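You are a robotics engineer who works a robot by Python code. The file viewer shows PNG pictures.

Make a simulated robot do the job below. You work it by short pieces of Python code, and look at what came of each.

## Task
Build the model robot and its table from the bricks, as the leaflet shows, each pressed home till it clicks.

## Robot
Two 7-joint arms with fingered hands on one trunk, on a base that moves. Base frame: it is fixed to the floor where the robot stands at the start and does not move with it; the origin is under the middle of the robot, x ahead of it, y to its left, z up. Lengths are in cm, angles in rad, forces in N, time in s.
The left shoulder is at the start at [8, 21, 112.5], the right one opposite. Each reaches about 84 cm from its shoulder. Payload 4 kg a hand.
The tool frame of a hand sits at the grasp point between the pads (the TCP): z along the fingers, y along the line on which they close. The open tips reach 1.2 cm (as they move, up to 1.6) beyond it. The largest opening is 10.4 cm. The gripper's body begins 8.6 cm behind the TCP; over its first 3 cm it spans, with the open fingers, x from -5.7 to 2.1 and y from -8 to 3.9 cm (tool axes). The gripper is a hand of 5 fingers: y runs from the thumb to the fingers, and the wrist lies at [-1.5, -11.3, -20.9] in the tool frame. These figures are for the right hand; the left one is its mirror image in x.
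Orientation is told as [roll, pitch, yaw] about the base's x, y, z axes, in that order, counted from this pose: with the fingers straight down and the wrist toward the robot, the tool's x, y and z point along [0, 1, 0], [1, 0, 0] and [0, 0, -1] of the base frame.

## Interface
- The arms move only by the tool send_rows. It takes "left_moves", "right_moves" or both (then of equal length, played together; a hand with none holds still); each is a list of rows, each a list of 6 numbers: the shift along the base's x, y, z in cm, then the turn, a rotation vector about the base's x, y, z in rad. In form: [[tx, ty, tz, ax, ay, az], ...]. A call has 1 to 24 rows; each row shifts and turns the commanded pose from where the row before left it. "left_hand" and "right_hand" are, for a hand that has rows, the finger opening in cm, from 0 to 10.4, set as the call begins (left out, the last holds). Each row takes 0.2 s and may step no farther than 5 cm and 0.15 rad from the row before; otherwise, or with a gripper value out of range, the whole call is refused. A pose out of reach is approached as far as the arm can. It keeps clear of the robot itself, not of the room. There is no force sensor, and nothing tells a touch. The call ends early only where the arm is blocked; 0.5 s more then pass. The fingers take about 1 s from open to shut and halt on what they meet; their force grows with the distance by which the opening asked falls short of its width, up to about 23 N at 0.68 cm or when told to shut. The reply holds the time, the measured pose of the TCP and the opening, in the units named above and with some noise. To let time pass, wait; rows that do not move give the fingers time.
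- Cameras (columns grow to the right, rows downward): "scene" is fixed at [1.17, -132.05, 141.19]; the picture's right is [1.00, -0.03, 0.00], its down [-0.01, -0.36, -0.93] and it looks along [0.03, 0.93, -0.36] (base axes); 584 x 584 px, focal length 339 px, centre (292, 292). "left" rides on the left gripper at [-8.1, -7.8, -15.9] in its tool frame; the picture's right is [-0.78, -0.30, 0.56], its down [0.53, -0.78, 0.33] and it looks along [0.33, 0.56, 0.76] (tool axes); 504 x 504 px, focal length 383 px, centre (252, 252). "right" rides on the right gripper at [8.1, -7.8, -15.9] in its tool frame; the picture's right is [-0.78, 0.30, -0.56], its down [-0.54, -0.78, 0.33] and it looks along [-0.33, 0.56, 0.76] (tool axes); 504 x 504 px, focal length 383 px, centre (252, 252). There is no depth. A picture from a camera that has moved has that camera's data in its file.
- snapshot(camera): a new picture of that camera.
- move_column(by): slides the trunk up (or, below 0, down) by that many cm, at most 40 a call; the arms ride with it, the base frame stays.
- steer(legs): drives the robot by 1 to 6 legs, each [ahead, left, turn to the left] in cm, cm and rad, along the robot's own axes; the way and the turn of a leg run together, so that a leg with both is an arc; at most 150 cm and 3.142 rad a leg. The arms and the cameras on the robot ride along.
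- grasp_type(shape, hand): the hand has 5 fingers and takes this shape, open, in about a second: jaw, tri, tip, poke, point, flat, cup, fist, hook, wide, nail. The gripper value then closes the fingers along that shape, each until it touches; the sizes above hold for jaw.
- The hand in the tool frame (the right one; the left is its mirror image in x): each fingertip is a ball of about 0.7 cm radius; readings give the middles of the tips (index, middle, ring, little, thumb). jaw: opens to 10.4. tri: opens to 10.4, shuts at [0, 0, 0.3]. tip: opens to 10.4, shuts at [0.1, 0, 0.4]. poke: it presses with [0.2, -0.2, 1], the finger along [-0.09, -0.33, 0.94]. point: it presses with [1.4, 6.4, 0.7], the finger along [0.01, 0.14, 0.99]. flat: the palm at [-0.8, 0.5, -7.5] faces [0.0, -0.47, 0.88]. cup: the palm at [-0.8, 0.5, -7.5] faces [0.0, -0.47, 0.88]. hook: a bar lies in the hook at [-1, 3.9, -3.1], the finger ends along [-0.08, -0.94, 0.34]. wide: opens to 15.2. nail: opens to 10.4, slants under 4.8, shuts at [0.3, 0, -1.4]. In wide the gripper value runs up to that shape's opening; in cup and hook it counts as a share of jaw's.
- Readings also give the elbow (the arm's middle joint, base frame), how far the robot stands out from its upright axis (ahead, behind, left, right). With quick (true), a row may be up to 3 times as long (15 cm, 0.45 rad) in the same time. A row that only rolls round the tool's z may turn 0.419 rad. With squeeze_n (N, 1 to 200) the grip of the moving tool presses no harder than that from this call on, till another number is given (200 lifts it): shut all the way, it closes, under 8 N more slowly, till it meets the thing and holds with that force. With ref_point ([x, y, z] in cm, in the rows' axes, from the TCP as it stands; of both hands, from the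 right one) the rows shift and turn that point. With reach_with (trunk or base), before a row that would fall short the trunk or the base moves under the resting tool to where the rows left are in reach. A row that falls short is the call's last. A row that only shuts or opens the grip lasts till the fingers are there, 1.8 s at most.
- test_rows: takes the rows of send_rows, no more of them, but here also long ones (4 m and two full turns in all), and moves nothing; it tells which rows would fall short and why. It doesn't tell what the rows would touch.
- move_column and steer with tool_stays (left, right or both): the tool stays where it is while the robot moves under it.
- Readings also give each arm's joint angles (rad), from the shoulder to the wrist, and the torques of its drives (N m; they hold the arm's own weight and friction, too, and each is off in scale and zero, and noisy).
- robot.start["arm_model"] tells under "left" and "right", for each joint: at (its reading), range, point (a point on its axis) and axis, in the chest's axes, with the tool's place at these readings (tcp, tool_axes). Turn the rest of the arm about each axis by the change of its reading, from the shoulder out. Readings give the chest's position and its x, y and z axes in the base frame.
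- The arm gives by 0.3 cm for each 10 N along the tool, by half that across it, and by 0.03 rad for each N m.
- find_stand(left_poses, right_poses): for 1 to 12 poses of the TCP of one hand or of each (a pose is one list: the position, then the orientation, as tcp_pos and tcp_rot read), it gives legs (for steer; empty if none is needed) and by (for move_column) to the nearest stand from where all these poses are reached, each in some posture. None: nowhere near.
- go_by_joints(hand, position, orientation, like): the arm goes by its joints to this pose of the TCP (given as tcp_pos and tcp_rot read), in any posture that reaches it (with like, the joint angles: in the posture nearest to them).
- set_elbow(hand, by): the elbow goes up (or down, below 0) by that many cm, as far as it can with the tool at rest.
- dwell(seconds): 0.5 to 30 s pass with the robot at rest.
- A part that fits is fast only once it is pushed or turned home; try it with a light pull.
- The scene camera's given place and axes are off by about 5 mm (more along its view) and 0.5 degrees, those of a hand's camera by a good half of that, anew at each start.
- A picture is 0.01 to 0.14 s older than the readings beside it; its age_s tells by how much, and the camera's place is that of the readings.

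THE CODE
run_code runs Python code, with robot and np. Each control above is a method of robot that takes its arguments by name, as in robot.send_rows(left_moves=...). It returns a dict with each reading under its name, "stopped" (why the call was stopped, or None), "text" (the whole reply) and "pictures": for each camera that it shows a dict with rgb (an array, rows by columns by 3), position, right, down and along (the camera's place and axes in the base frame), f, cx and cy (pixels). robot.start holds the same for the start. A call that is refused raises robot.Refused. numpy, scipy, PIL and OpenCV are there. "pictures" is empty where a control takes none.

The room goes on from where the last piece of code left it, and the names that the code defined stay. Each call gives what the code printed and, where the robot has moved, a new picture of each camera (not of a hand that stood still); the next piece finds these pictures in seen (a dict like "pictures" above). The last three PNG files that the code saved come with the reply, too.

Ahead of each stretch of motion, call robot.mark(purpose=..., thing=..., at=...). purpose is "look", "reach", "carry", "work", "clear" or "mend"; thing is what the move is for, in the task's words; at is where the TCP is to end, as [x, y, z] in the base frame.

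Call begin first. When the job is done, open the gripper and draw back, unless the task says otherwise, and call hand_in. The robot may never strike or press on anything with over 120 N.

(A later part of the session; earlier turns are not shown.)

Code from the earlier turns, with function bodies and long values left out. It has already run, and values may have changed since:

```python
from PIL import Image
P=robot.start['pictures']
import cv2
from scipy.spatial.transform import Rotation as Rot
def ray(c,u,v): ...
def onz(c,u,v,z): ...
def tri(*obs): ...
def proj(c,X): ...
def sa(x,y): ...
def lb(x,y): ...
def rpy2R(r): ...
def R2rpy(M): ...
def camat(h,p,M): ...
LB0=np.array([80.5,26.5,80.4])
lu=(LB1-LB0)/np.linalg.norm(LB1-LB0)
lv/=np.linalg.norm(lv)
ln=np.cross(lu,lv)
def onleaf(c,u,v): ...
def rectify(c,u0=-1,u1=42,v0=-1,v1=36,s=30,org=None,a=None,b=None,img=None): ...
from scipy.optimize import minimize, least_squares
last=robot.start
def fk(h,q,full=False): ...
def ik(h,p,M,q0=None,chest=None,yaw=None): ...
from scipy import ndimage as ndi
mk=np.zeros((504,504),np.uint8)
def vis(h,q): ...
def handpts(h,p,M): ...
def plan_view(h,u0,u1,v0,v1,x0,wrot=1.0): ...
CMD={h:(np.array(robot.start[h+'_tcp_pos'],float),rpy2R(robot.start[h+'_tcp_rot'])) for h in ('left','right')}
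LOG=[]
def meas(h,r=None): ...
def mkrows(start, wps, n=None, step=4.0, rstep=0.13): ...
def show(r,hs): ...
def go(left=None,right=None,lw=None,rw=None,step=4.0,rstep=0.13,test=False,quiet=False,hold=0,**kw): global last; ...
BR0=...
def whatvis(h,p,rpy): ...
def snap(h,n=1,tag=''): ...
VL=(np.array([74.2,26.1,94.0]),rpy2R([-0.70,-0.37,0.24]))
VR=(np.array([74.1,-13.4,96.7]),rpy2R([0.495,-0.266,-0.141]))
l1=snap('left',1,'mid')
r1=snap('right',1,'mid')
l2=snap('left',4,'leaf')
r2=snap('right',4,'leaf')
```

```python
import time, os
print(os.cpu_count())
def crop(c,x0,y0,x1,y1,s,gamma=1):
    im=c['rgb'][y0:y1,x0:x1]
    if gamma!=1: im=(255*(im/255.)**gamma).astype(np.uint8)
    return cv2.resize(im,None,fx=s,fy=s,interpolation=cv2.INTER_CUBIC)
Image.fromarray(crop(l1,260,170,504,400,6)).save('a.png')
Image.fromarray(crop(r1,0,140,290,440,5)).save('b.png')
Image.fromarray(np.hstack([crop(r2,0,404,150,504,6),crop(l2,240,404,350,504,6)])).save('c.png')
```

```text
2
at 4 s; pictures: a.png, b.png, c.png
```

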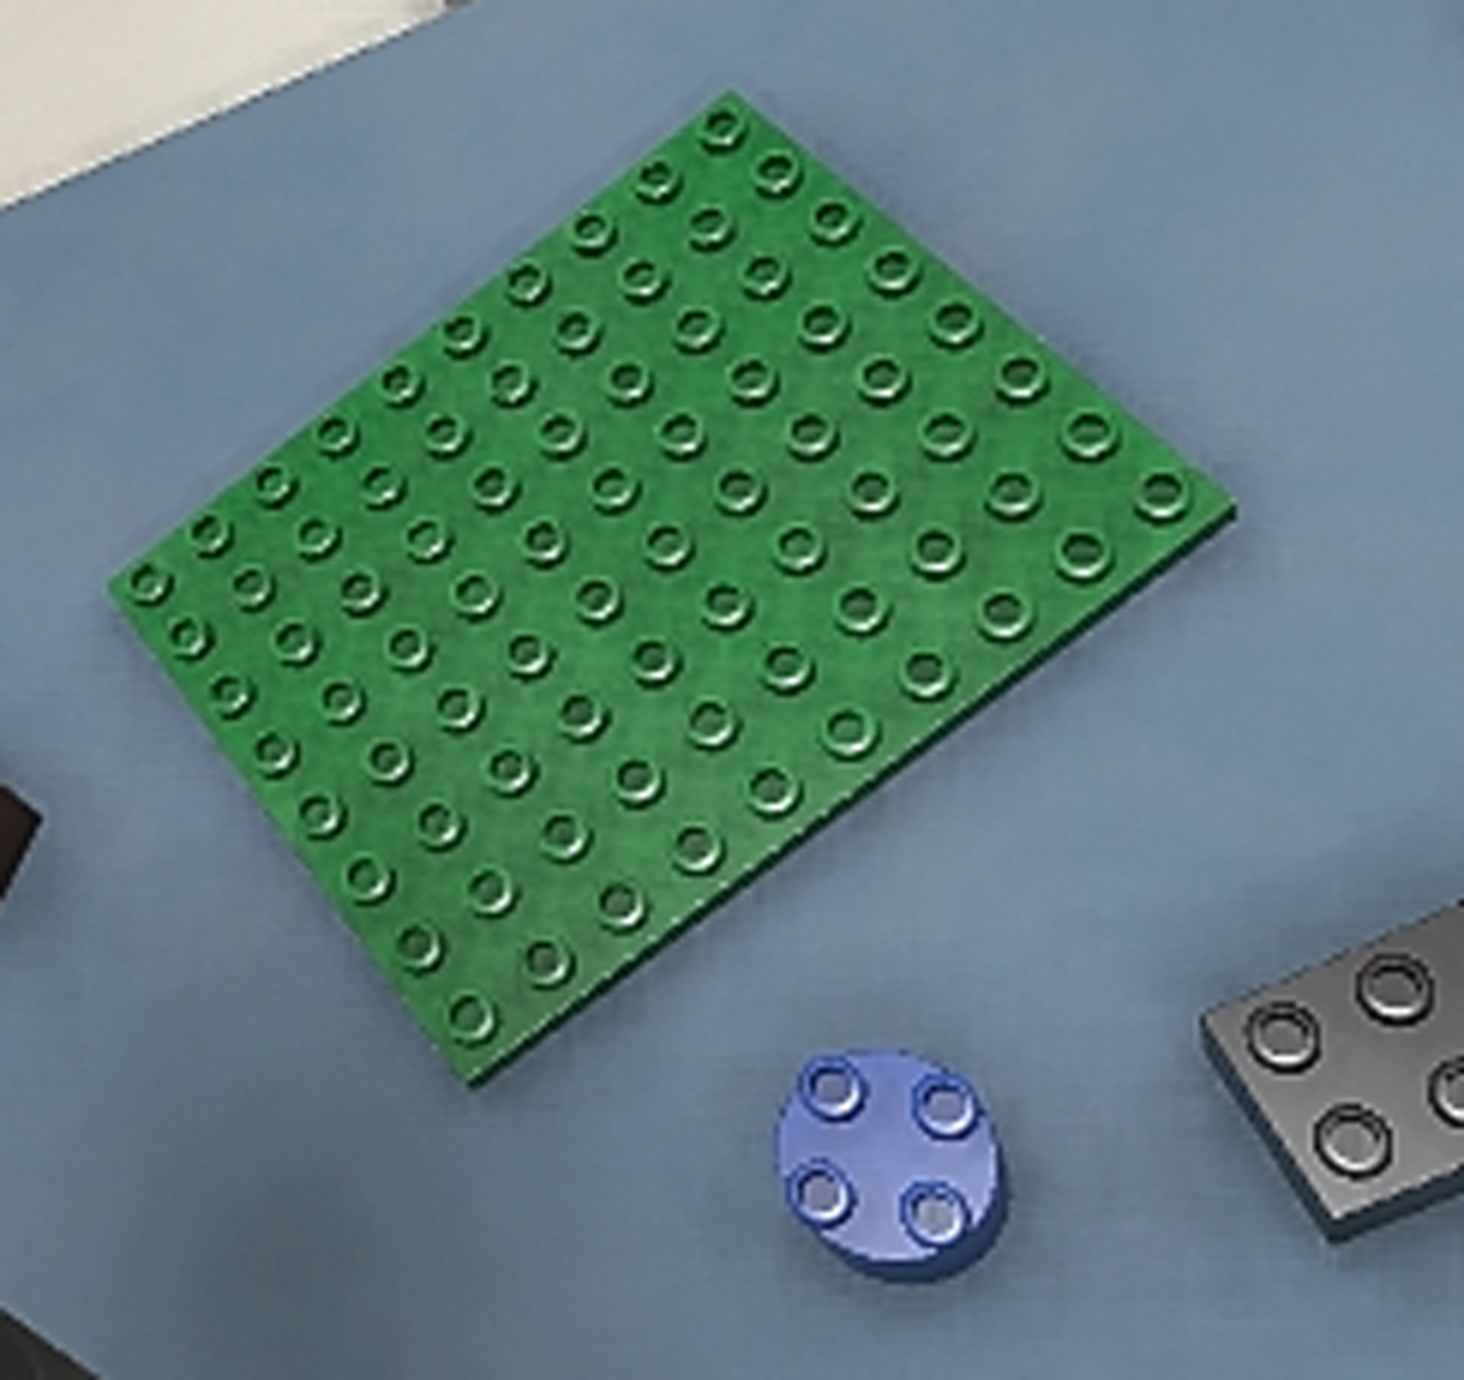

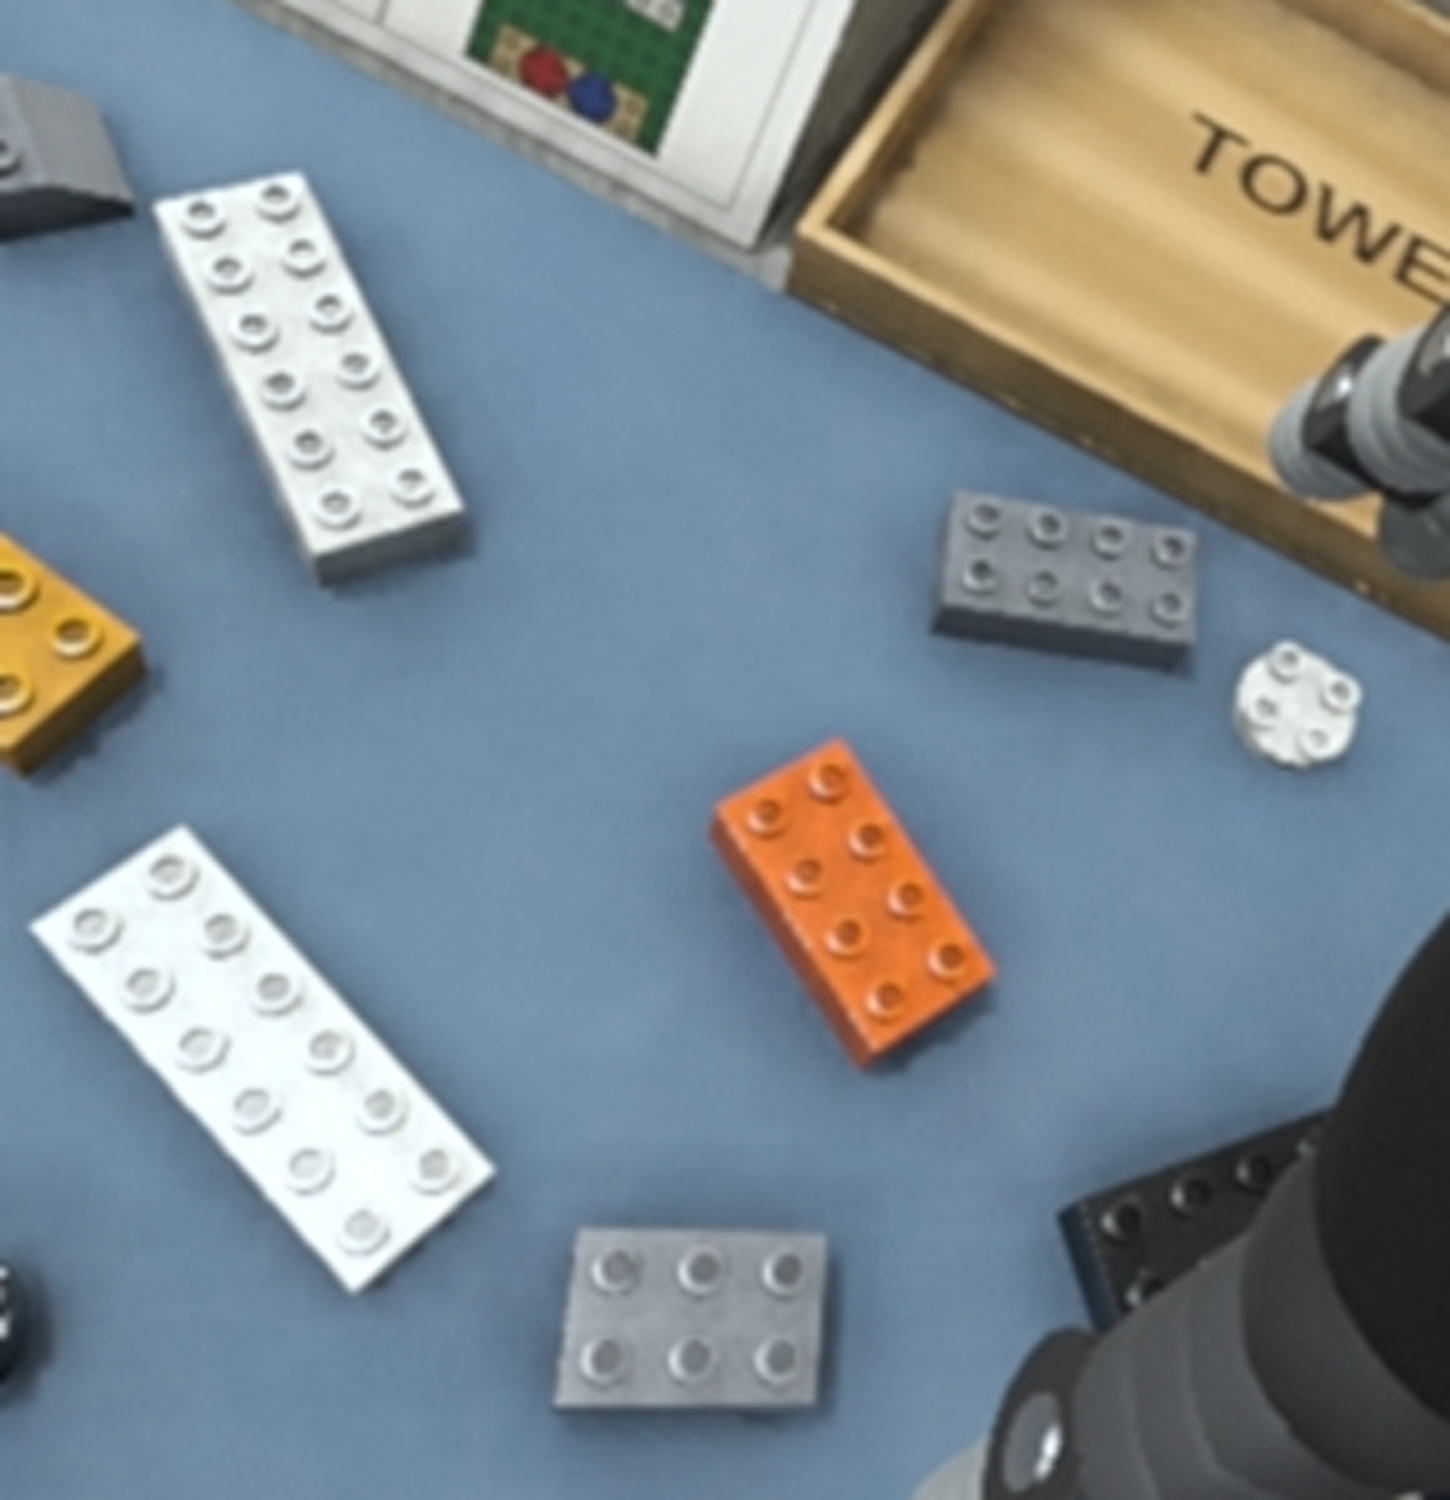

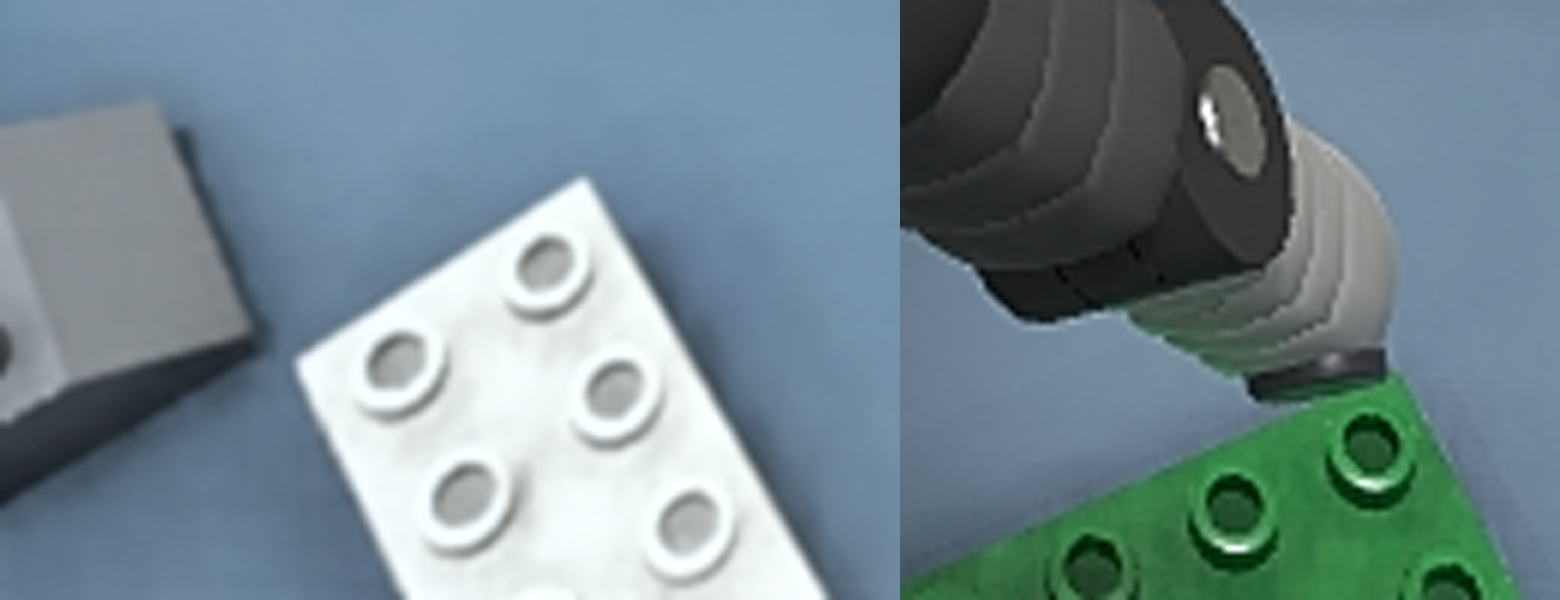

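```python
lib=r'''
PITCH=1.6;BH=1.92;PH=0.64
G=dict(sh=0.34,rd=0.27,rb=0.46,gap=0.01,bp=0.32,lip=0.34)
class Part:
    def __init__(s,name,nx,ny,h,kind='box',p=None,yaw=0):
        s.name,s.nx,s.ny,s.h,s.kind=name,nx,ny,h,kind
        s.p=np.array(p,float) if p is not None else np.zeros(3);s.R=Rot.from_euler('z',yaw).as_matrix()
    def copy(s,p=None,R=None):
        q=Part(s.name,s.nx,s.ny,s.h,s.kind,s.p if p is None else p);q.R=(s.R if R is None else R).copy();return q
    @property
    def yaw(s): return float(np.arctan2(s.R[1,0],s.R[0,0]))
    def studs(s):
        if s.kind=='tile': return np.zeros((0,2))
        a=np.array([((i-(s.nx-1)/2)*PITCH,(j-(s.ny-1)/2)*PITCH) for i in range(s.nx) for j in range(s.ny)])
        return a[a[:,0]<0] if s.kind=='slope' else a     # slope falls toward local +x
    def edges(s,cam=None,ds=0.12):
        a=s.nx*PITCH/2-G['gap'];b=s.ny*PITCH/2-G['gap'];h=s.h;X=[];T=[];K=[]
        def line(p,q,k):
            p=np.array(p,float);q=np.array(q,float);Ln=np.linalg.norm(q-p);n=max(1,int((Ln-.15)/ds))
            for t in (np.arange(n)+.5)/n*(Ln-.15)/Ln+.075/Ln: X.append(p+t*(q-p));T.append((q-p)/Ln);K.append(k)
        def circ(x,y,z,r,k,n):
            for t in np.arange(n)*2*np.pi/n: X.append([x+r*np.cos(t),y+r*np.sin(t),z]);T.append([-np.sin(t),np.cos(t),0]);K.append(k)
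        if s.kind=='round':
            circ(0,0,h,a,0,80);circ(0,0,0,a,1,80)
            if cam is not None:
                cl=s.R.T@(cam-s.p);t0=np.arctan2(cl[1],cl[0]);d=np.hypot(cl[0],cl[1])
                if d>a*1.5:
                    for t in (t0+np.arccos(a/d),t0-np.arccos(a/d)): line([a*np.cos(t),a*np.sin(t),0],[a*np.cos(t),a*np.sin(t),h],2)
        elif s.kind=='slope':
            l=G['lip']
            for y in (-b,b):
                line([-a,y,h],[0,y,h],0);line([0,y,h],[a,y,l],0);line([-a,y,0],[a,y,0],1);line([-a,y,0],[-a,y,h],2)
            line([-a,-b,h],[-a,b,h],0);line([0,-b,h],[0,b,h],0);line([a,-b,l],[a,b,l],0);line([a,-b,0],[a,b,0],1);line([-a,-b,0],[-a,b,0],1)
        else:
            C=[(-a,-b),(a,-b),(a,b),(-a,b)]
            for i in range(4):
                p,q=C[i],C[(i+1)%4];line([*p,h],[*q,h],0);line([*p,0],[*q,0],1);line([*p,0],[*p,h],2)
        for x,y in s.studs(): circ(x,y,h+G['sh'],G['rd'],3,12)
        return np.array(X,float),np.array(T,float),np.array(K)
    def hides(s,X,cam,eps=0.025,studs=True):
        o=(X-s.p)@s.R;d=(cam-X)@s.R
        a=s.nx*PITCH/2-G['gap']-eps;b=s.ny*PITCH/2-G['gap']-eps
        def planes(pl):
            t0=np.zeros(len(o));t1=np.ones(len(o))
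            for n,c in pl:
                n=np.array(n,float);den=d@n;den=np.where(abs(den)<1e-9,1e-9,den);t=(c-o@n)/den
                t1=np.where(den>0,np.minimum(t1,t),t1);t0=np.where(den<0,np.maximum(t0,t),t0)
            return t0,t1
        def cyl(x,y,r,z0,z1):
            t0,t1=planes([((0,0,1),z1),((0,0,-1),-z0)]);q=o[:,:2]-[x,y];A=(d[:,:2]**2).sum(1)+1e-12;B=(q*d[:,:2]).sum(1);C=(q**2).sum(1)-r*r;D=B*B-A*C
            sq=np.sqrt(np.maximum(D,0));return (D>0)&(np.maximum(t0,(-B-sq)/A)<np.minimum(t1,(-B+sq)/A))
        if s.kind=='round': H=cyl(0,0,a,eps,s.h-eps)
        else:
            pl=[((1,0,0),a),((-1,0,0),a),((0,1,0),b),((0,-1,0),b),((0,0,1),s.h-eps),((0,0,-1),-eps)]
            if s.kind=='slope': k=(s.h-G['lip'])/1.59;pl.append(((k,0,1),s.h-2*eps))
            t0,t1=planes(pl);H=t0<t1
        if studs and s.nx*s.ny<20:
            for x,y in s.studs(): H|=cyl(x,y,G['rb'],s.h,s.h+G['sh']-0.02)
        return H
def grads(c,sig=0.7):
    key=('g',sig)
    if key not in c:
        I=np.sqrt(c['rgb'].astype(np.float32)/255+0.02);c[key]=cv2.GaussianBlur(I,(0,0),sig)
    return c[key]
def samp(I,q):
    sh=q.shape[:-1];q=(q.reshape(-1,2)-0.5)
    return np.stack([ndi.map_coordinates(I[...,k],[q[:,1],q[:,0]],order=1,mode='nearest') for k in range(3)],-1).reshape(*sh,3)
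def visible(c,part,others=(),mask=None,kinds=(0,1,2,3)):
    cam=np.array(c['position']);X,T,K=part.edges(cam);W=part.p+X@part.R.T
    ok=~part.hides(W,cam)&np.isin(K,kinds)
    for o in others:
        if o.name!=part.name: ok&=~o.hides(W,cam)
    q=proj(c,W);n=c['rgb'].shape[0];ok&=(q>3).all(1)&(q<n-3).all(1)&((W-cam)@np.array(c['along'])>3)
    mask=c.get('mask') if mask is None else mask
    if mask is not None:
        qi=np.clip(q,0,n-1).astype(int);ok&=mask[qi[:,1],qi[:,0]]==0
    return X[ok],T[ok],K[ok]
KW=np.array([1,0.35,0.7,0.6])
def match(c,W,TW,K,rng,sig=0.7):
    q=proj(c,W);t=proj(c,W+0.05*TW)-q;tl=np.linalg.norm(t,axis=1);t/=tl[:,None]+1e-9;n=np.stack([-t[:,1],t[:,0]],1)
    s=np.arange(-rng-.25,rng+.26,0.25);I=grads(c,sig)
    pr=0
    for k in (-0.6,0,0.6):
        Q=q[:,None]+s[None,:,None]*n[:,None]+k*t[:,None];pr=pr+(samp(I,Q+0.5*n[:,None])-samp(I,Q-0.5*n[:,None]))/3
    g=np.linalg.norm(pr,axis=2);pk=(g[:,1:-1]>=g[:,:-2])&(g[:,1:-1]>=g[:,2:])
    sc=np.where(pk,g[:,1:-1]*np.exp(-0.5*(s[1:-1]/(0.8*rng))**2),0);i=sc.argmax(1)+1;r=np.arange(len(q))
    a,b,cc=g[r,i-1],g[r,i],g[r,i+1];off=s[i]+0.25*np.clip(0.5*(a-cc)/(a-2*b+cc-1e-9),-.5,.5)
    w=np.where(sc.max(1)>0,np.clip(b/0.08,0,1),0)*KW[K]*(tl>0.15)
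    return q+off[:,None]*n,n,w
def fit(views,parts,others=(),dof='xyw',rngs=(5,3,2,1.5,1.2,1.2),kinds=(0,1,2,3),prior=None,verbose=True,piv=None):
    """moves the parts together (in place)"""
    if isinstance(views,dict): views=[views]
    if isinstance(parts,Part): parts=[parts]
    idx=['xyzuvw'.index(k) for k in dof];tot=np.zeros(6)
    for rng in rngs:
        O=(parts[0].p+parts[0].R[:,2]*parts[0].h) if piv is None else piv;D=[]
        for c in views:
            for pt in parts:
                X,T,K=visible(c,pt,list(others)+list(parts),kinds=kinds if rng<2.5 else [k for k in kinds if k!=3 or len(kinds)==1])
                if len(X)<3: continue
                W=pt.p+X@pt.R.T;m,n,w=match(c,W,T@pt.R.T,K,rng,0.7 if rng<2.5 else 1.0);D.append((c,W,m,n,w))
        if not D: print('nothing seen',parts[0].name);return None
        def res(x):
            v=np.zeros(6);v[idx]=x;Rr=Rot.from_rotvec(v[3:]).as_matrix()
            return np.concatenate([((proj(c,O+(W-O)@Rr.T+v[:3])-m)*n).sum(1) for c,W,m,n,w in D])
        w0=np.concatenate([d[4] for d in D]);x=np.zeros(len(idx));r0=res(x);J=np.stack([(res(x+1e-4*e)-r0)/1e-4 for e in np.eye(len(idx))],1)
        Pm=np.diag([1e-3 if not prior or k not in prior else 4/prior[k]**2 for k in dof])
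        for it in range(8):
            r=r0+J@x;w=w0/(1+(r/max(0.35,rng*0.3))**2);H=J.T@(J*w[:,None])+Pm;x=-np.linalg.solve(H,J.T@(w*r0)+Pm@tot[idx])
        v=np.zeros(6);v[idx]=x;tot+=v;Rr=Rot.from_rotvec(v[3:]).as_matrix()
        for pt in parts: pt.p=O+Rr@(pt.p-O)+v[:3];pt.R=Rr@pt.R
    r=r0+J@x;rms=np.sqrt((w*r*r).sum()/w.sum());q=w.sum()/len(w)
    if verbose: print('fit %-8s'%parts[0].name,'p',parts[0].p,'yaw %.3f'%parts[0].yaw,'tilt',parts[0].R[:2,2],'moved',tot[idx],'rms %.2f q %.2f n %d'%(rms,q,len(w)))
    return tot
def overlay(c,parts,s=5,box=None,others=(),pad=25,gamma=0.8,marks=()):
    pts=[];allp=list(parts)+list(others)
    for pt in parts:
        X,T,K=visible(c,pt,allp)
        if len(X): pts.append(proj(c,pt.p+X@pt.R.T))
    q=np.vstack(pts) if pts else np.zeros((1,2));n=c['rgb'].shape[0]
    if box is None: box=[int(max(0,q[:,0].min()-pad)),int(max(0,q[:,1].min()-pad)),int(min(n,q[:,0].max()+pad)),int(min(n,q[:,1].max()+pad))]
    im=crop(c,*box,s,gamma).copy()
    for u in q: cv2.circle(im,tuple(int(round(z*4)) for z in ((u-box[:2])*s-.5)),5,(255,0,255),-1,cv2.LINE_AA,2)
    for X in marks: u=proj(c,X);cv2.drawMarker(im,tuple(int(z) for z in (u-box[:2])*s),(255,255,0),cv2.MARKER_CROSS,12,1)
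    return im
def save(ims,name='a.png',maxw=1600):
    if isinstance(ims,np.ndarray): ims=[ims]
    rows=[[]]
    for i in ims:
        if rows[-1] and sum(j.shape[1] for j in rows[-1])+i.shape[1]>maxw: rows.append([])
        rows[-1].append(i)
    rr=[]
    for r in rows:
        H=max(i.shape[0] for i in r);rr.append(np.hstack([np.pad(i,((0,H-i.shape[0]),(0,0),(0,0))) for i in r]))
    Wd=max(i.shape[1] for i in rr);Image.fromarray(np.vstack([np.pad(i,((0,0),(0,Wd-i.shape[1]),(0,0))) for i in rr])).save(name)
'''
open('lib.py','w').write(lib);exec(lib)
l0=dict(P['left'],h='left');r0=dict(P['right'],h='right')
mkR=mk.copy();mkL=mk[:,::-1].copy()
mkL=cv2.dilate(mkL,np.ones((7,7),np.uint8));mkR=cv2.dilate(mkR,np.ones((7,7),np.uint8))
for c in (l0,l1,l2): c['mask']=mkL
for c in (r0,r1,r2): c['mask']=mkR
ZM=80.6
cs=[onz(l1,260+x/6,170+y/6,ZM+.32) for x,y in [(733,90),(1238,503),(470,1078),(108,586)]];print(np.array(cs))
ctr=np.mean(cs,0);d=cs[3]-cs[0]+cs[2]-cs[1]
plate=Part('plate',10,8,0.32,'box',[ctr[0],ctr[1],ZM],np.arctan2(d[1],d[0]))
pa=plate.copy();fit(l1,pa,dof='xyzw');fit(l1,pa,dof='xyzuvw',rngs=(1.5,1.2,1.2))
pb=plate.copy();fit(l0,pb,dof='xyzw');fit(l0,pb,dof='xyzuvw',rngs=(1.5,1.2,1.2))
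save([overlay(l1,[pa],5)],'a.png');save(overlay(l0,[pb],6),'b.png')
```

```text
[[73.801 22.263 80.92 ]
 [61.508 18.411 80.92 ]
 [56.728 33.741 80.92 ]
 [68.926 37.645 80.92 ]]
fit plate    p [64.793 28.017 81.113] yaw 1.876 tilt [0. 0.] moved [-0.447  0.002  0.513  0.001] rms 0.27 q 0.40 n 1671
fit plate    p [64.799 28.022 81.096] yaw 1.874 tilt [-0.001  0.005] moved [ 0.006  0.007 -0.017 -0.005 -0.001 -0.002] rms 0.26 q 0.41 n 1671
fit plate    p [64.875 27.884 81.109] yaw 1.877 tilt [0. 0.] moved [-0.366 -0.131  0.509  0.002] rms 0.33 q 0.35 n 1671
fit plate    p [64.953 27.892 80.995] yaw 1.877 tilt [-0.021 -0.003] moved [ 0.071  0.007 -0.114  0.003 -0.021  0.   ] rms 0.29 q 0.40 n 1671
at 4 s; pictures: a.png, b.png
```

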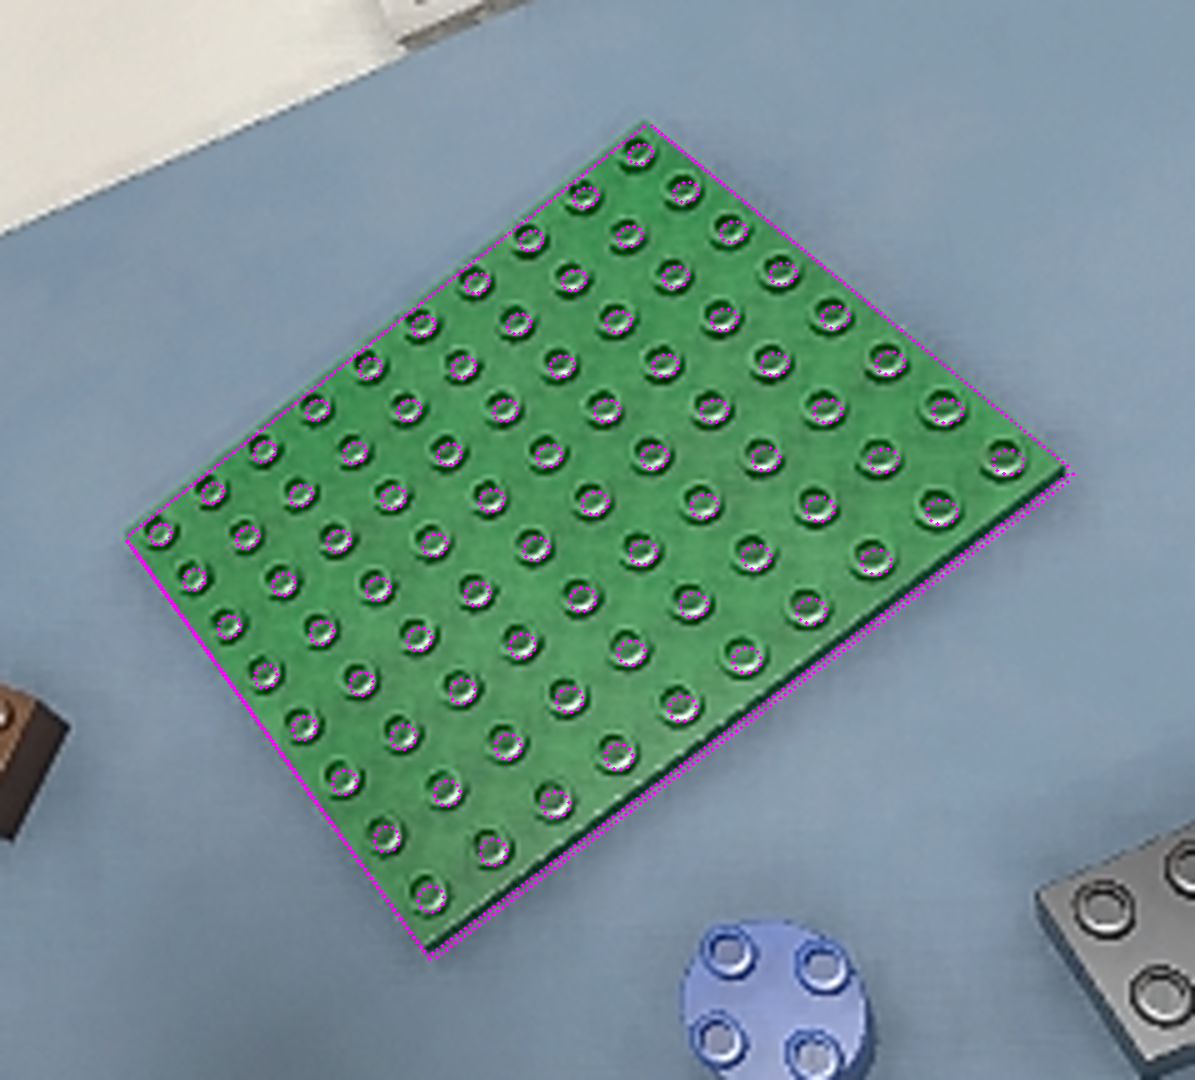

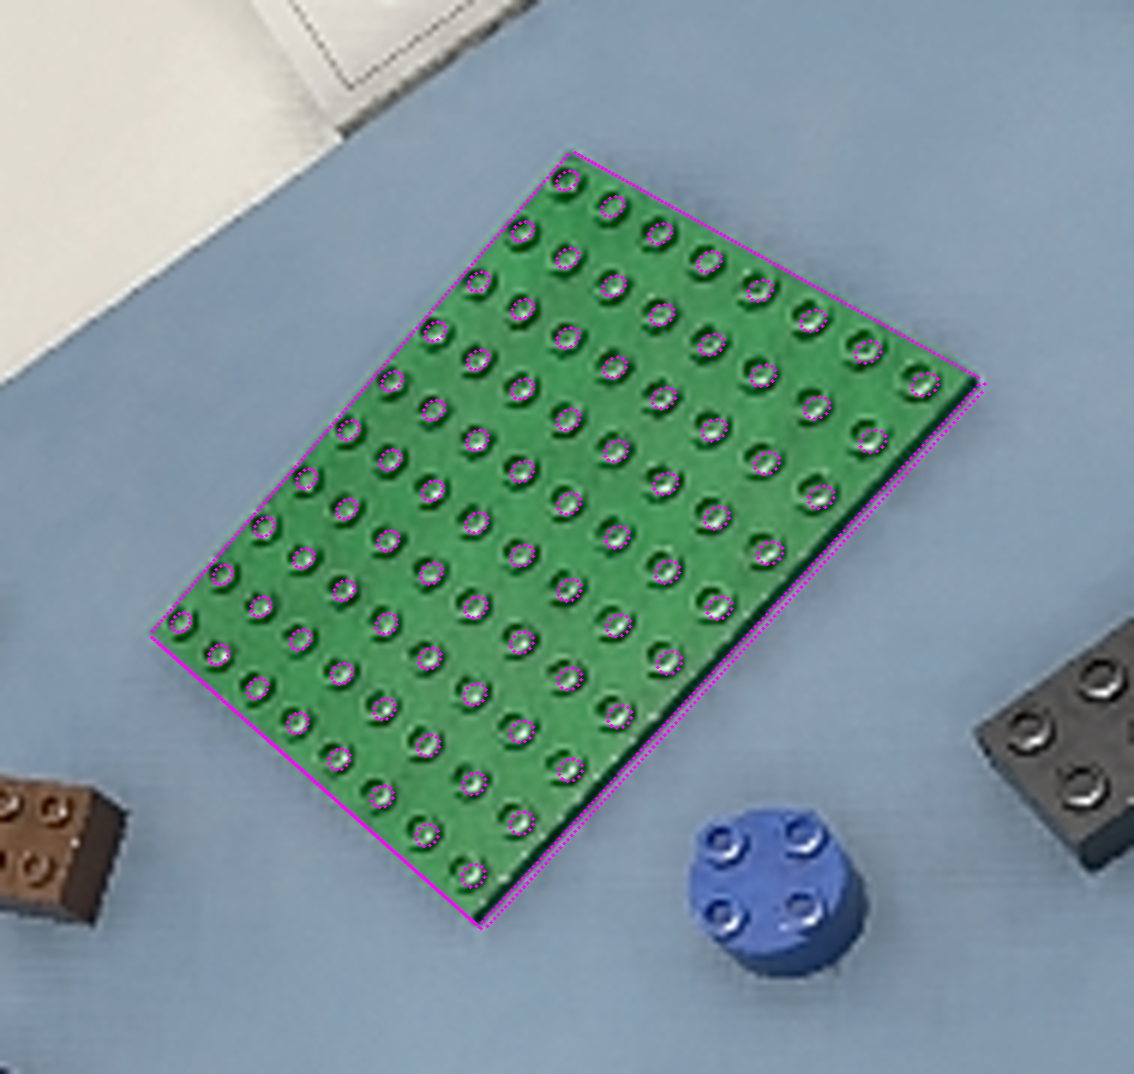

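```python
r2b=snap('right',12,'leaf');r2b['mask']=mkR;l2b=snap('left',12,'leaf');l2b['mask']=mkL
def fromcorners(c,name,nx,ny,h,pts,kind='box',zb=None):
    zb=ZM if zb is None else zb
    q=np.array([onz(c,u,v,zb+h) for u,v in pts]);d=q[1]-q[0]+q[2]-q[3];print(name,np.linalg.norm(q-np.roll(q,1,0),axis=1))
    return Part(name,nx,ny,h,kind,[*q.mean(0)[:2],zb],np.arctan2(d[1],d[0]))
f5=lambda L_:[(x/5,140+y/5) for x,y in L_]
ZM=80.8
PT={}
PT['white6']=fromcorners(r1,'white6',6,2,BH,f5([(318,550),(155,203),(302,172),(463,510)]))
PT['wplA']=fromcorners(r1,'wplA',6,2,PH,f5([(355,1295),(30,928),(183,825),(497,1170)]))
PT['orange']=fromcorners(r1,'orange',4,2,BH,f5([(875,1050),(718,805),(838,738),(995,970)]))
PT['gray4']=fromcorners(r1,'gray4',4,2,BH,f5([(945,598),(1193,628),(1197,530),(955,492)]))
PT['gray3B']=fromcorners(r1,'gray3B',3,2,BH,f5([(557,1402),(815,1403),(828,1234),(580,1230)]))
for k in PT:
    fit(r1,PT[k],kinds=(0,1,2));q=PT[k].copy();fit(r1,q,dof='xyzw',kinds=(0,1,2),rngs=(1.5,1.2,1.2))
q=PT['white6'].copy();fit(r2b,q,kinds=(0,1,2))
pa=Part('plate',10,8,0.32,'box',[ctr[0],ctr[1],80.6],np.arctan2(d[1],d[0]));fit(l1,pa,dof='xyzw',kinds=(0,1),rngs=(2,1.5,1.2,1.2))
pc=pa.copy();fit(l2b,pc,dof='xy',kinds=(0,1))
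save([overlay(r2b,[q],9,(40,425,150,504)),overlay(l2b,[pc],9,(265,455,345,504)),overlay(r1,[PT['orange']],9,pad=8),overlay(r1,[PT['gray4']],9,pad=8),overlay(r1,[PT['gray3B']],9,pad=8)],'a.png',1800)
save(overlay(l1,[pa],7,pad=5),'b.png')
```

```text
white6 [3.128 9.753 3.254 9.868]
wplA [3.298 9.816 3.257 9.79 ]
orange [3.236 6.491 3.163 6.499]
gray4 [3.034 6.433 2.909 6.475]
gray3B [3.125 4.852 3.199 4.858]
fit white6   p [68.571 -8.062 80.8  ] yaw 0.852 tilt [0. 0.] moved [-0.104 -0.141 -0.003] rms 0.24 q 0.34 n 352
fit white6   p [67.828 -8.428 82.31 ] yaw 0.854 tilt [0. 0.] moved [-0.743 -0.366  1.51   0.003] rms 0.16 q 0.54 n 352
fit wplA     p [ 54.432 -14.893  80.8  ] yaw 1.136 tilt [0. 0.] moved [-0.081 -0.071 -0.001] rms 0.35 q 0.36 n 322
fit wplA     p [ 54.308 -15.002  81.931] yaw 1.136 tilt [0. 0.] moved [-0.125 -0.11   1.131  0.   ] rms 0.15 q 0.65 n 322
fit orange   p [ 61.907 -24.272  80.8  ] yaw 0.958 tilt [0. 0.] moved [ 0.024  0.028 -0.002] rms 0.30 q 0.38 n 270
fit orange   p [ 61.346 -24.271  82.115] yaw 0.962 tilt [0. 0.] moved [-0.561  0.     1.315  0.004] rms 0.21 q 0.51 n 270
fit gray4    p [ 71.864 -26.113  80.8  ] yaw -1.292 tilt [0. 0.] moved [-0.205 -0.023 -0.049] rms 0.34 q 0.32 n 270
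fit gray4    p [ 71.333 -26.043  81.748] yaw -1.278 tilt [0. 0.] moved [-0.531  0.069  0.948  0.014] rms 0.25 q 0.41 n 270
fit gray3B   p [ 52.504 -24.769  80.8  ] yaw -1.249 tilt [0. 0.] moved [-0.033  0.006 -0.003] rms 0.30 q 0.34 n 232
fit gray3B   p [ 52.411 -24.728  81.514] yaw -1.248 tilt [0. 0.] moved [-0.093  0.041  0.714  0.001] rms 0.18 q 0.46 n 232
fit white6   p [68.393 -8.063 80.8  ] yaw 0.821 tilt [0. 0.] moved [-0.178 -0.001 -0.03 ] rms 0.33 q 0.19 n 130
fit plate    p [64.995 28.061 81.05 ] yaw 1.877 tilt [0. 0.] moved [-0.246  0.046  0.45   0.001] rms 0.23 q 0.51 n 708
fit plate    p [65.    27.906 81.05 ] yaw 1.877 tilt [0. 0.] moved [ 0.004 -0.155] rms 0.27 q 0.44 n 42
at 4 s; pictures: a.png, b.png
```

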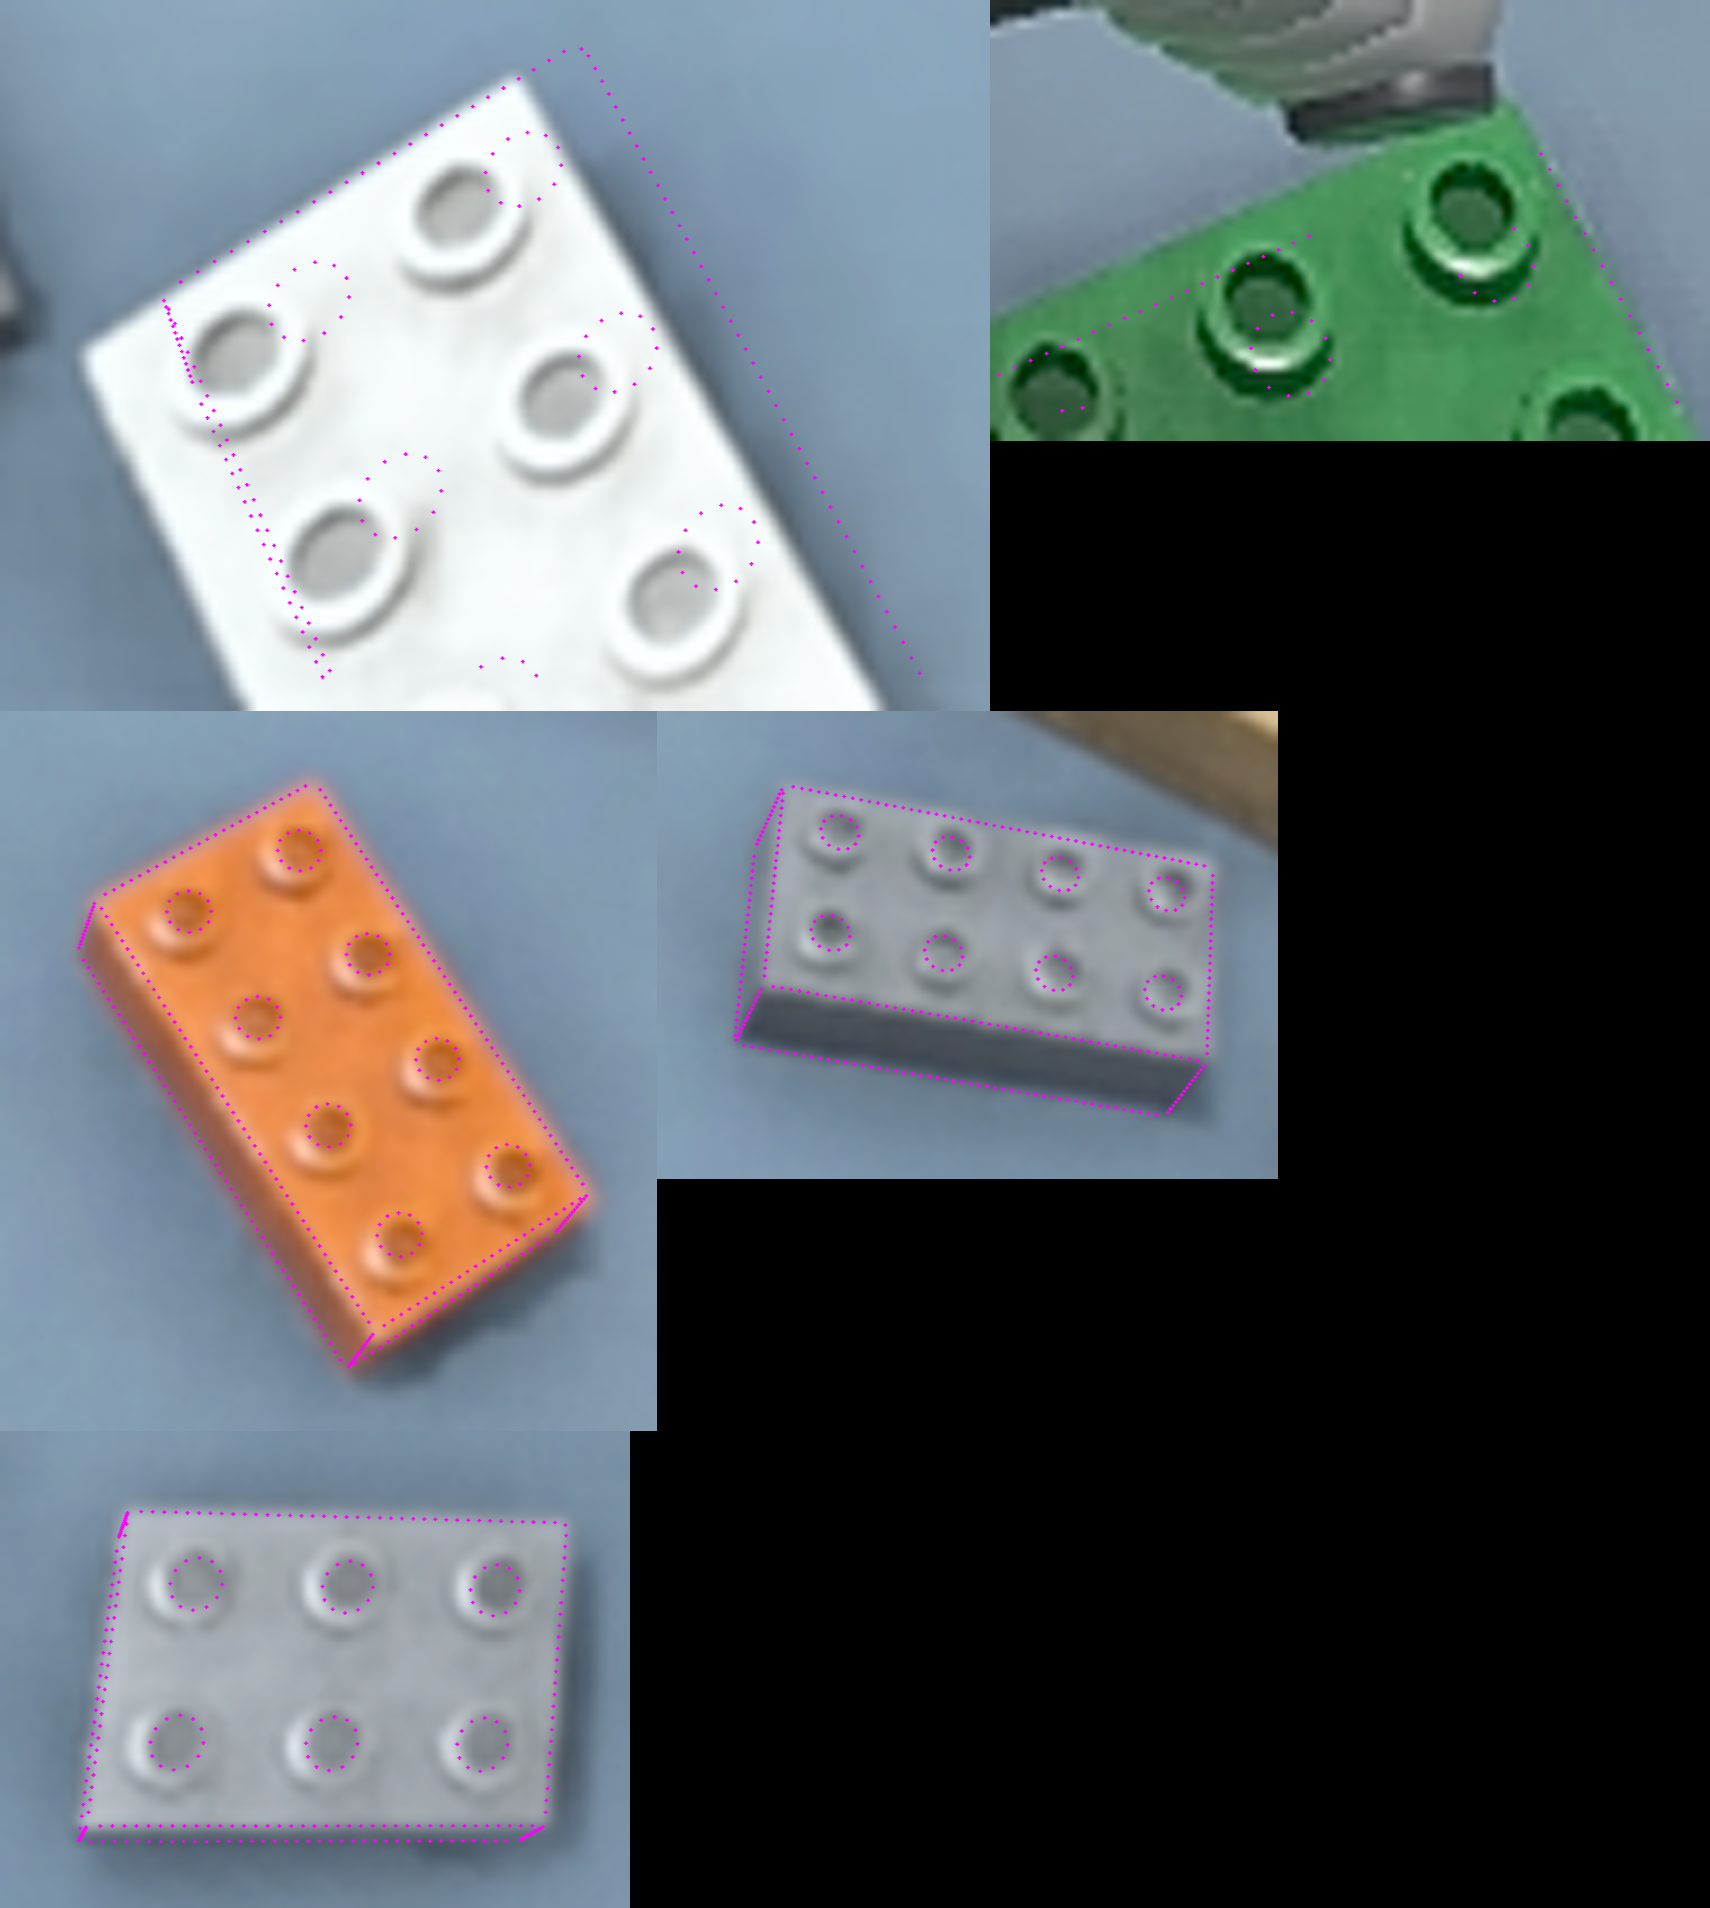

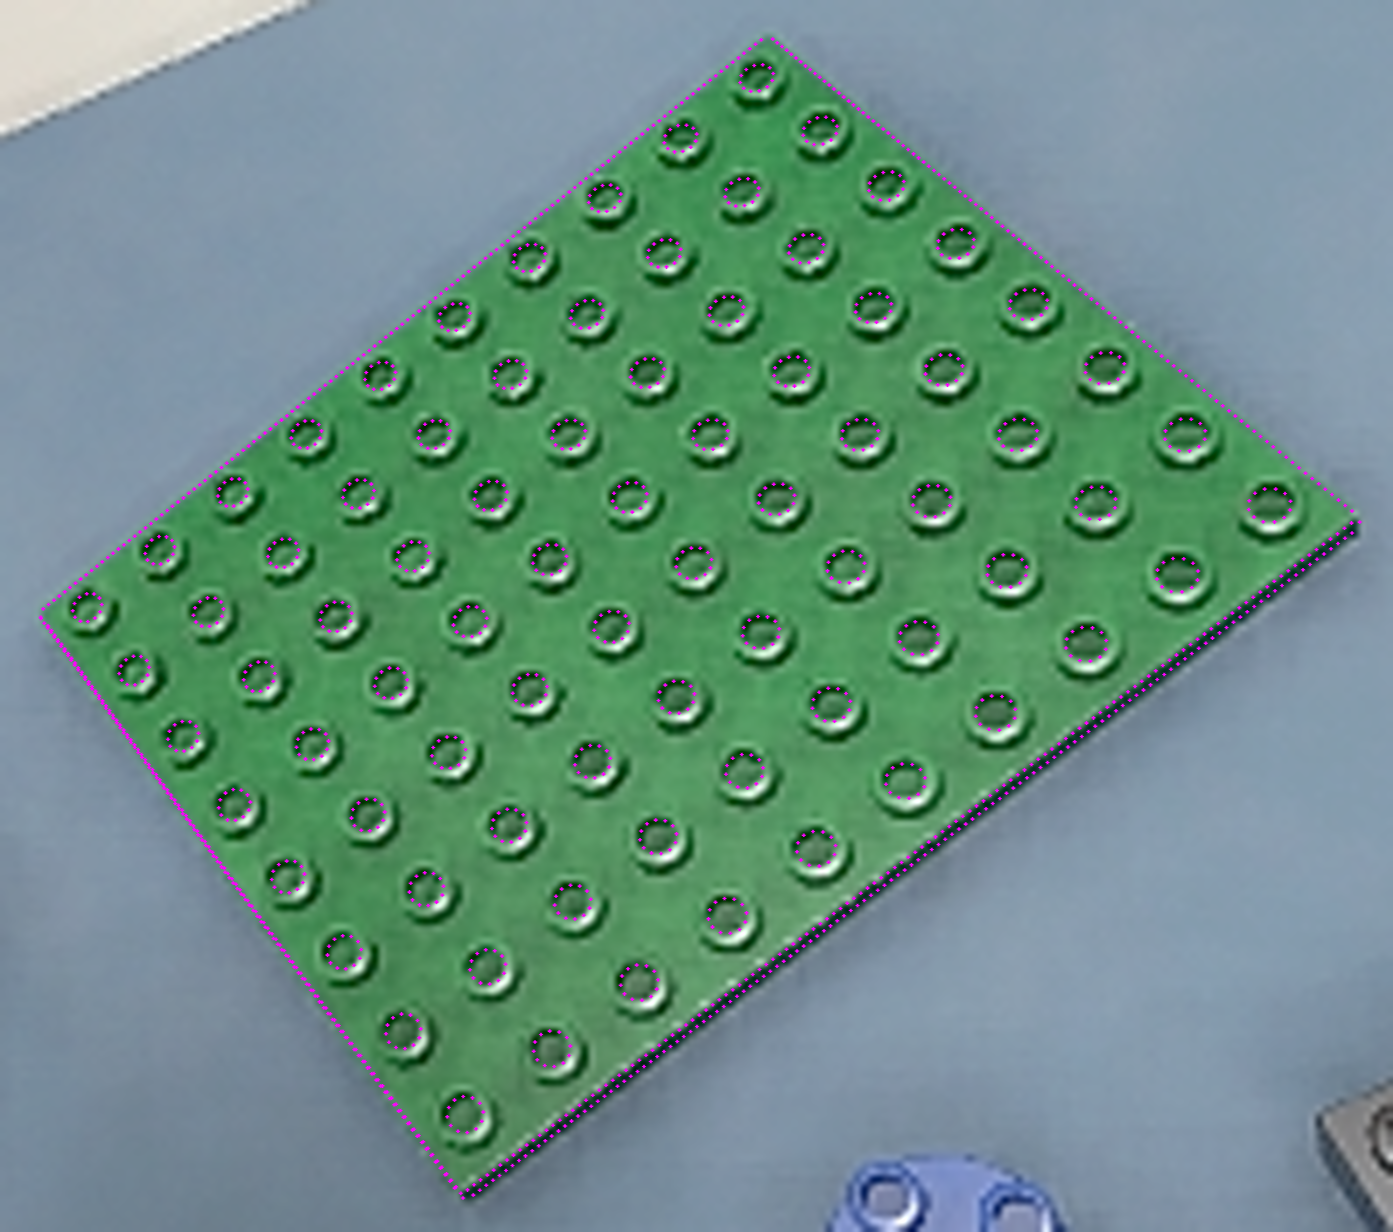

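```python
lib2=r'''
HE={'left':np.zeros(6),'right':np.zeros(6)}   # correction in camera axes: shift, rotvec
def nomcam(c):
    if 'p0' not in c:
        A=np.array([c['right'],c['down'],c['along']],float).T;U,_,Vt=np.linalg.svd(A);c['R0']=U@Vt;c['p0']=np.array(c['position'],float)
    return c['p0'],c['R0']
def withhe(c,he=None):
    p,A=nomcam(c);e=HE[c['h']] if he is None else he;B=A@Rot.from_rotvec(e[3:]).as_matrix()
    return dict(position=p+A@e[:3],right=B[:,0],down=B[:,1],along=B[:,2],f=c['f'],cx=c['cx'],cy=c['cy'])
def applyhe(c): c.update(withhe(c));return c
'''
exec(lib2)
VIEWS=[l0,l1,l2b,r0,r1,r2b]
for c in VIEWS: applyhe(c)
s_=20
def rect(c):
    im=rectify(c,-2,43,-2,31,s_);m=rectify(c,-2,43,-2,31,s_,img=(255*(1-np.pad(c['mask'][3:-3,3:-3],3,constant_values=1))).astype(np.uint8))
    return cv2.GaussianBlur(cv2.cvtColor(im,cv2.COLOR_RGB2GRAY),(0,0),1.5),cv2.erode((m>250).astype(np.uint8),np.ones((3,3)))
RC={i:rect(VIEWS[i]) for i in (0,1,2,4,5)}
def topix(c,x,y): return proj(c,LB0+(-2+x/s_)*lu+(31-y/s_)*lv)
TR=[];hw=22;sr=22
for ref,oth in ((2,(0,1,4,5)),(5,(0,1,2,4))):
    g,m=RC[ref];mm=cv2.erode(m,np.ones((2*hw+3,2*hw+3)));mm[:,:int(3*s_)]=0;mm[:,int(41.5*s_):]=0;mm[int(29.8*s_):]=0;mm[:int(3*s_)]=0
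    for x,y in cv2.goodFeaturesToTrack(g,200,0.05,22,mask=mm,blockSize=15)[:,0].astype(int):
        tp=g[y-hw:y+hw+1,x-hw:x+hw+1];ob=[(ref,topix(VIEWS[ref],x,y))]
        for o in oth:
            g2,m2=RC[o]
            if y-hw-sr<0 or x-hw-sr<0: continue
            sc=cv2.matchTemplate(g2[y-hw-sr:y+hw+sr+1,x-hw-sr:x+hw+sr+1],tp,cv2.TM_CCOEFF_NORMED);j,i=np.unravel_index(sc.argmax(),sc.shape)
            if sc[j,i]<0.88 or min(i,j)==0 or j==sc.shape[0]-1 or i==sc.shape[1]-1: continue
            X,Y=x+i-sr,y+j-sr
            if not m2[Y-hw:Y+hw+1,X-hw:X+hw+1].all(): continue
            dx=0.5*(sc[j,i-1]-sc[j,i+1])/(sc[j,i-1]-2*sc[j,i]+sc[j,i+1]);dy=0.5*(sc[j-1,i]-sc[j+1,i])/(sc[j-1,i]-2*sc[j,i]+sc[j+1,i])
            ob.append((o,topix(VIEWS[o],X+dx,Y+dy)))
        if len(ob)>1: TR.append(ob)
from collections import Counter
print(len(TR),Counter(tuple(o[0] for o in t) for t in TR))
def leafres(he,pl):
    cams=[withhe(c,he[c['h']]) for c in VIEWS[:6]];n=Rot.from_rotvec(pl[1]*lu+pl[2]*lv).apply(ln);o=LB0+pl[0]*ln;out=[]
    for t in TR:
        p,d=ray(cams[t[0][0]],*t[0][1]);X=p+d*((o-p)@n)/(d@n)
        for i,q in t[1:]: out.append(proj(cams[i],X)-q)
    return np.concatenate(out)
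def f(x):
    he={'left':x[:6],'right':x[6:12]}
    return np.r_[leafres(he,x[12:])/0.3,x[:12]/np.tile([.3,.3,.3,.005,.005,.005],2)]
r=least_squares(f,np.zeros(15),loss='soft_l1');print(r.x[:6],r.x[6:12],r.x[12:]);print(np.sqrt(np.diag(np.linalg.inv(r.jac.T@r.jac))));print(np.median(abs(r.fun))*.3,np.median(abs(f(np.r_[np.zeros(12),r.x[12:]])))*.3)
XL=r.x.copy()
```

```text
95 Counter({(5, 4): 51, (2, 0, 1): 34, (2, 1): 10})
[ 0.695 -0.077 -1.35  -0.006 -0.005 -0.007] [-0.223 -0.347 -0.499 -0.005 -0.007 -0.012] [ 1.645 -0.015 -0.011]
[0.323 0.243 0.151 0.003 0.002 0.002 0.387 0.516 0.184 0.004 0.003 0.005 0.171 0.006 0.005]
0.05629161732758803 1.8200941673895557
at 4 s; pictures: none, as the robot has not moved
```

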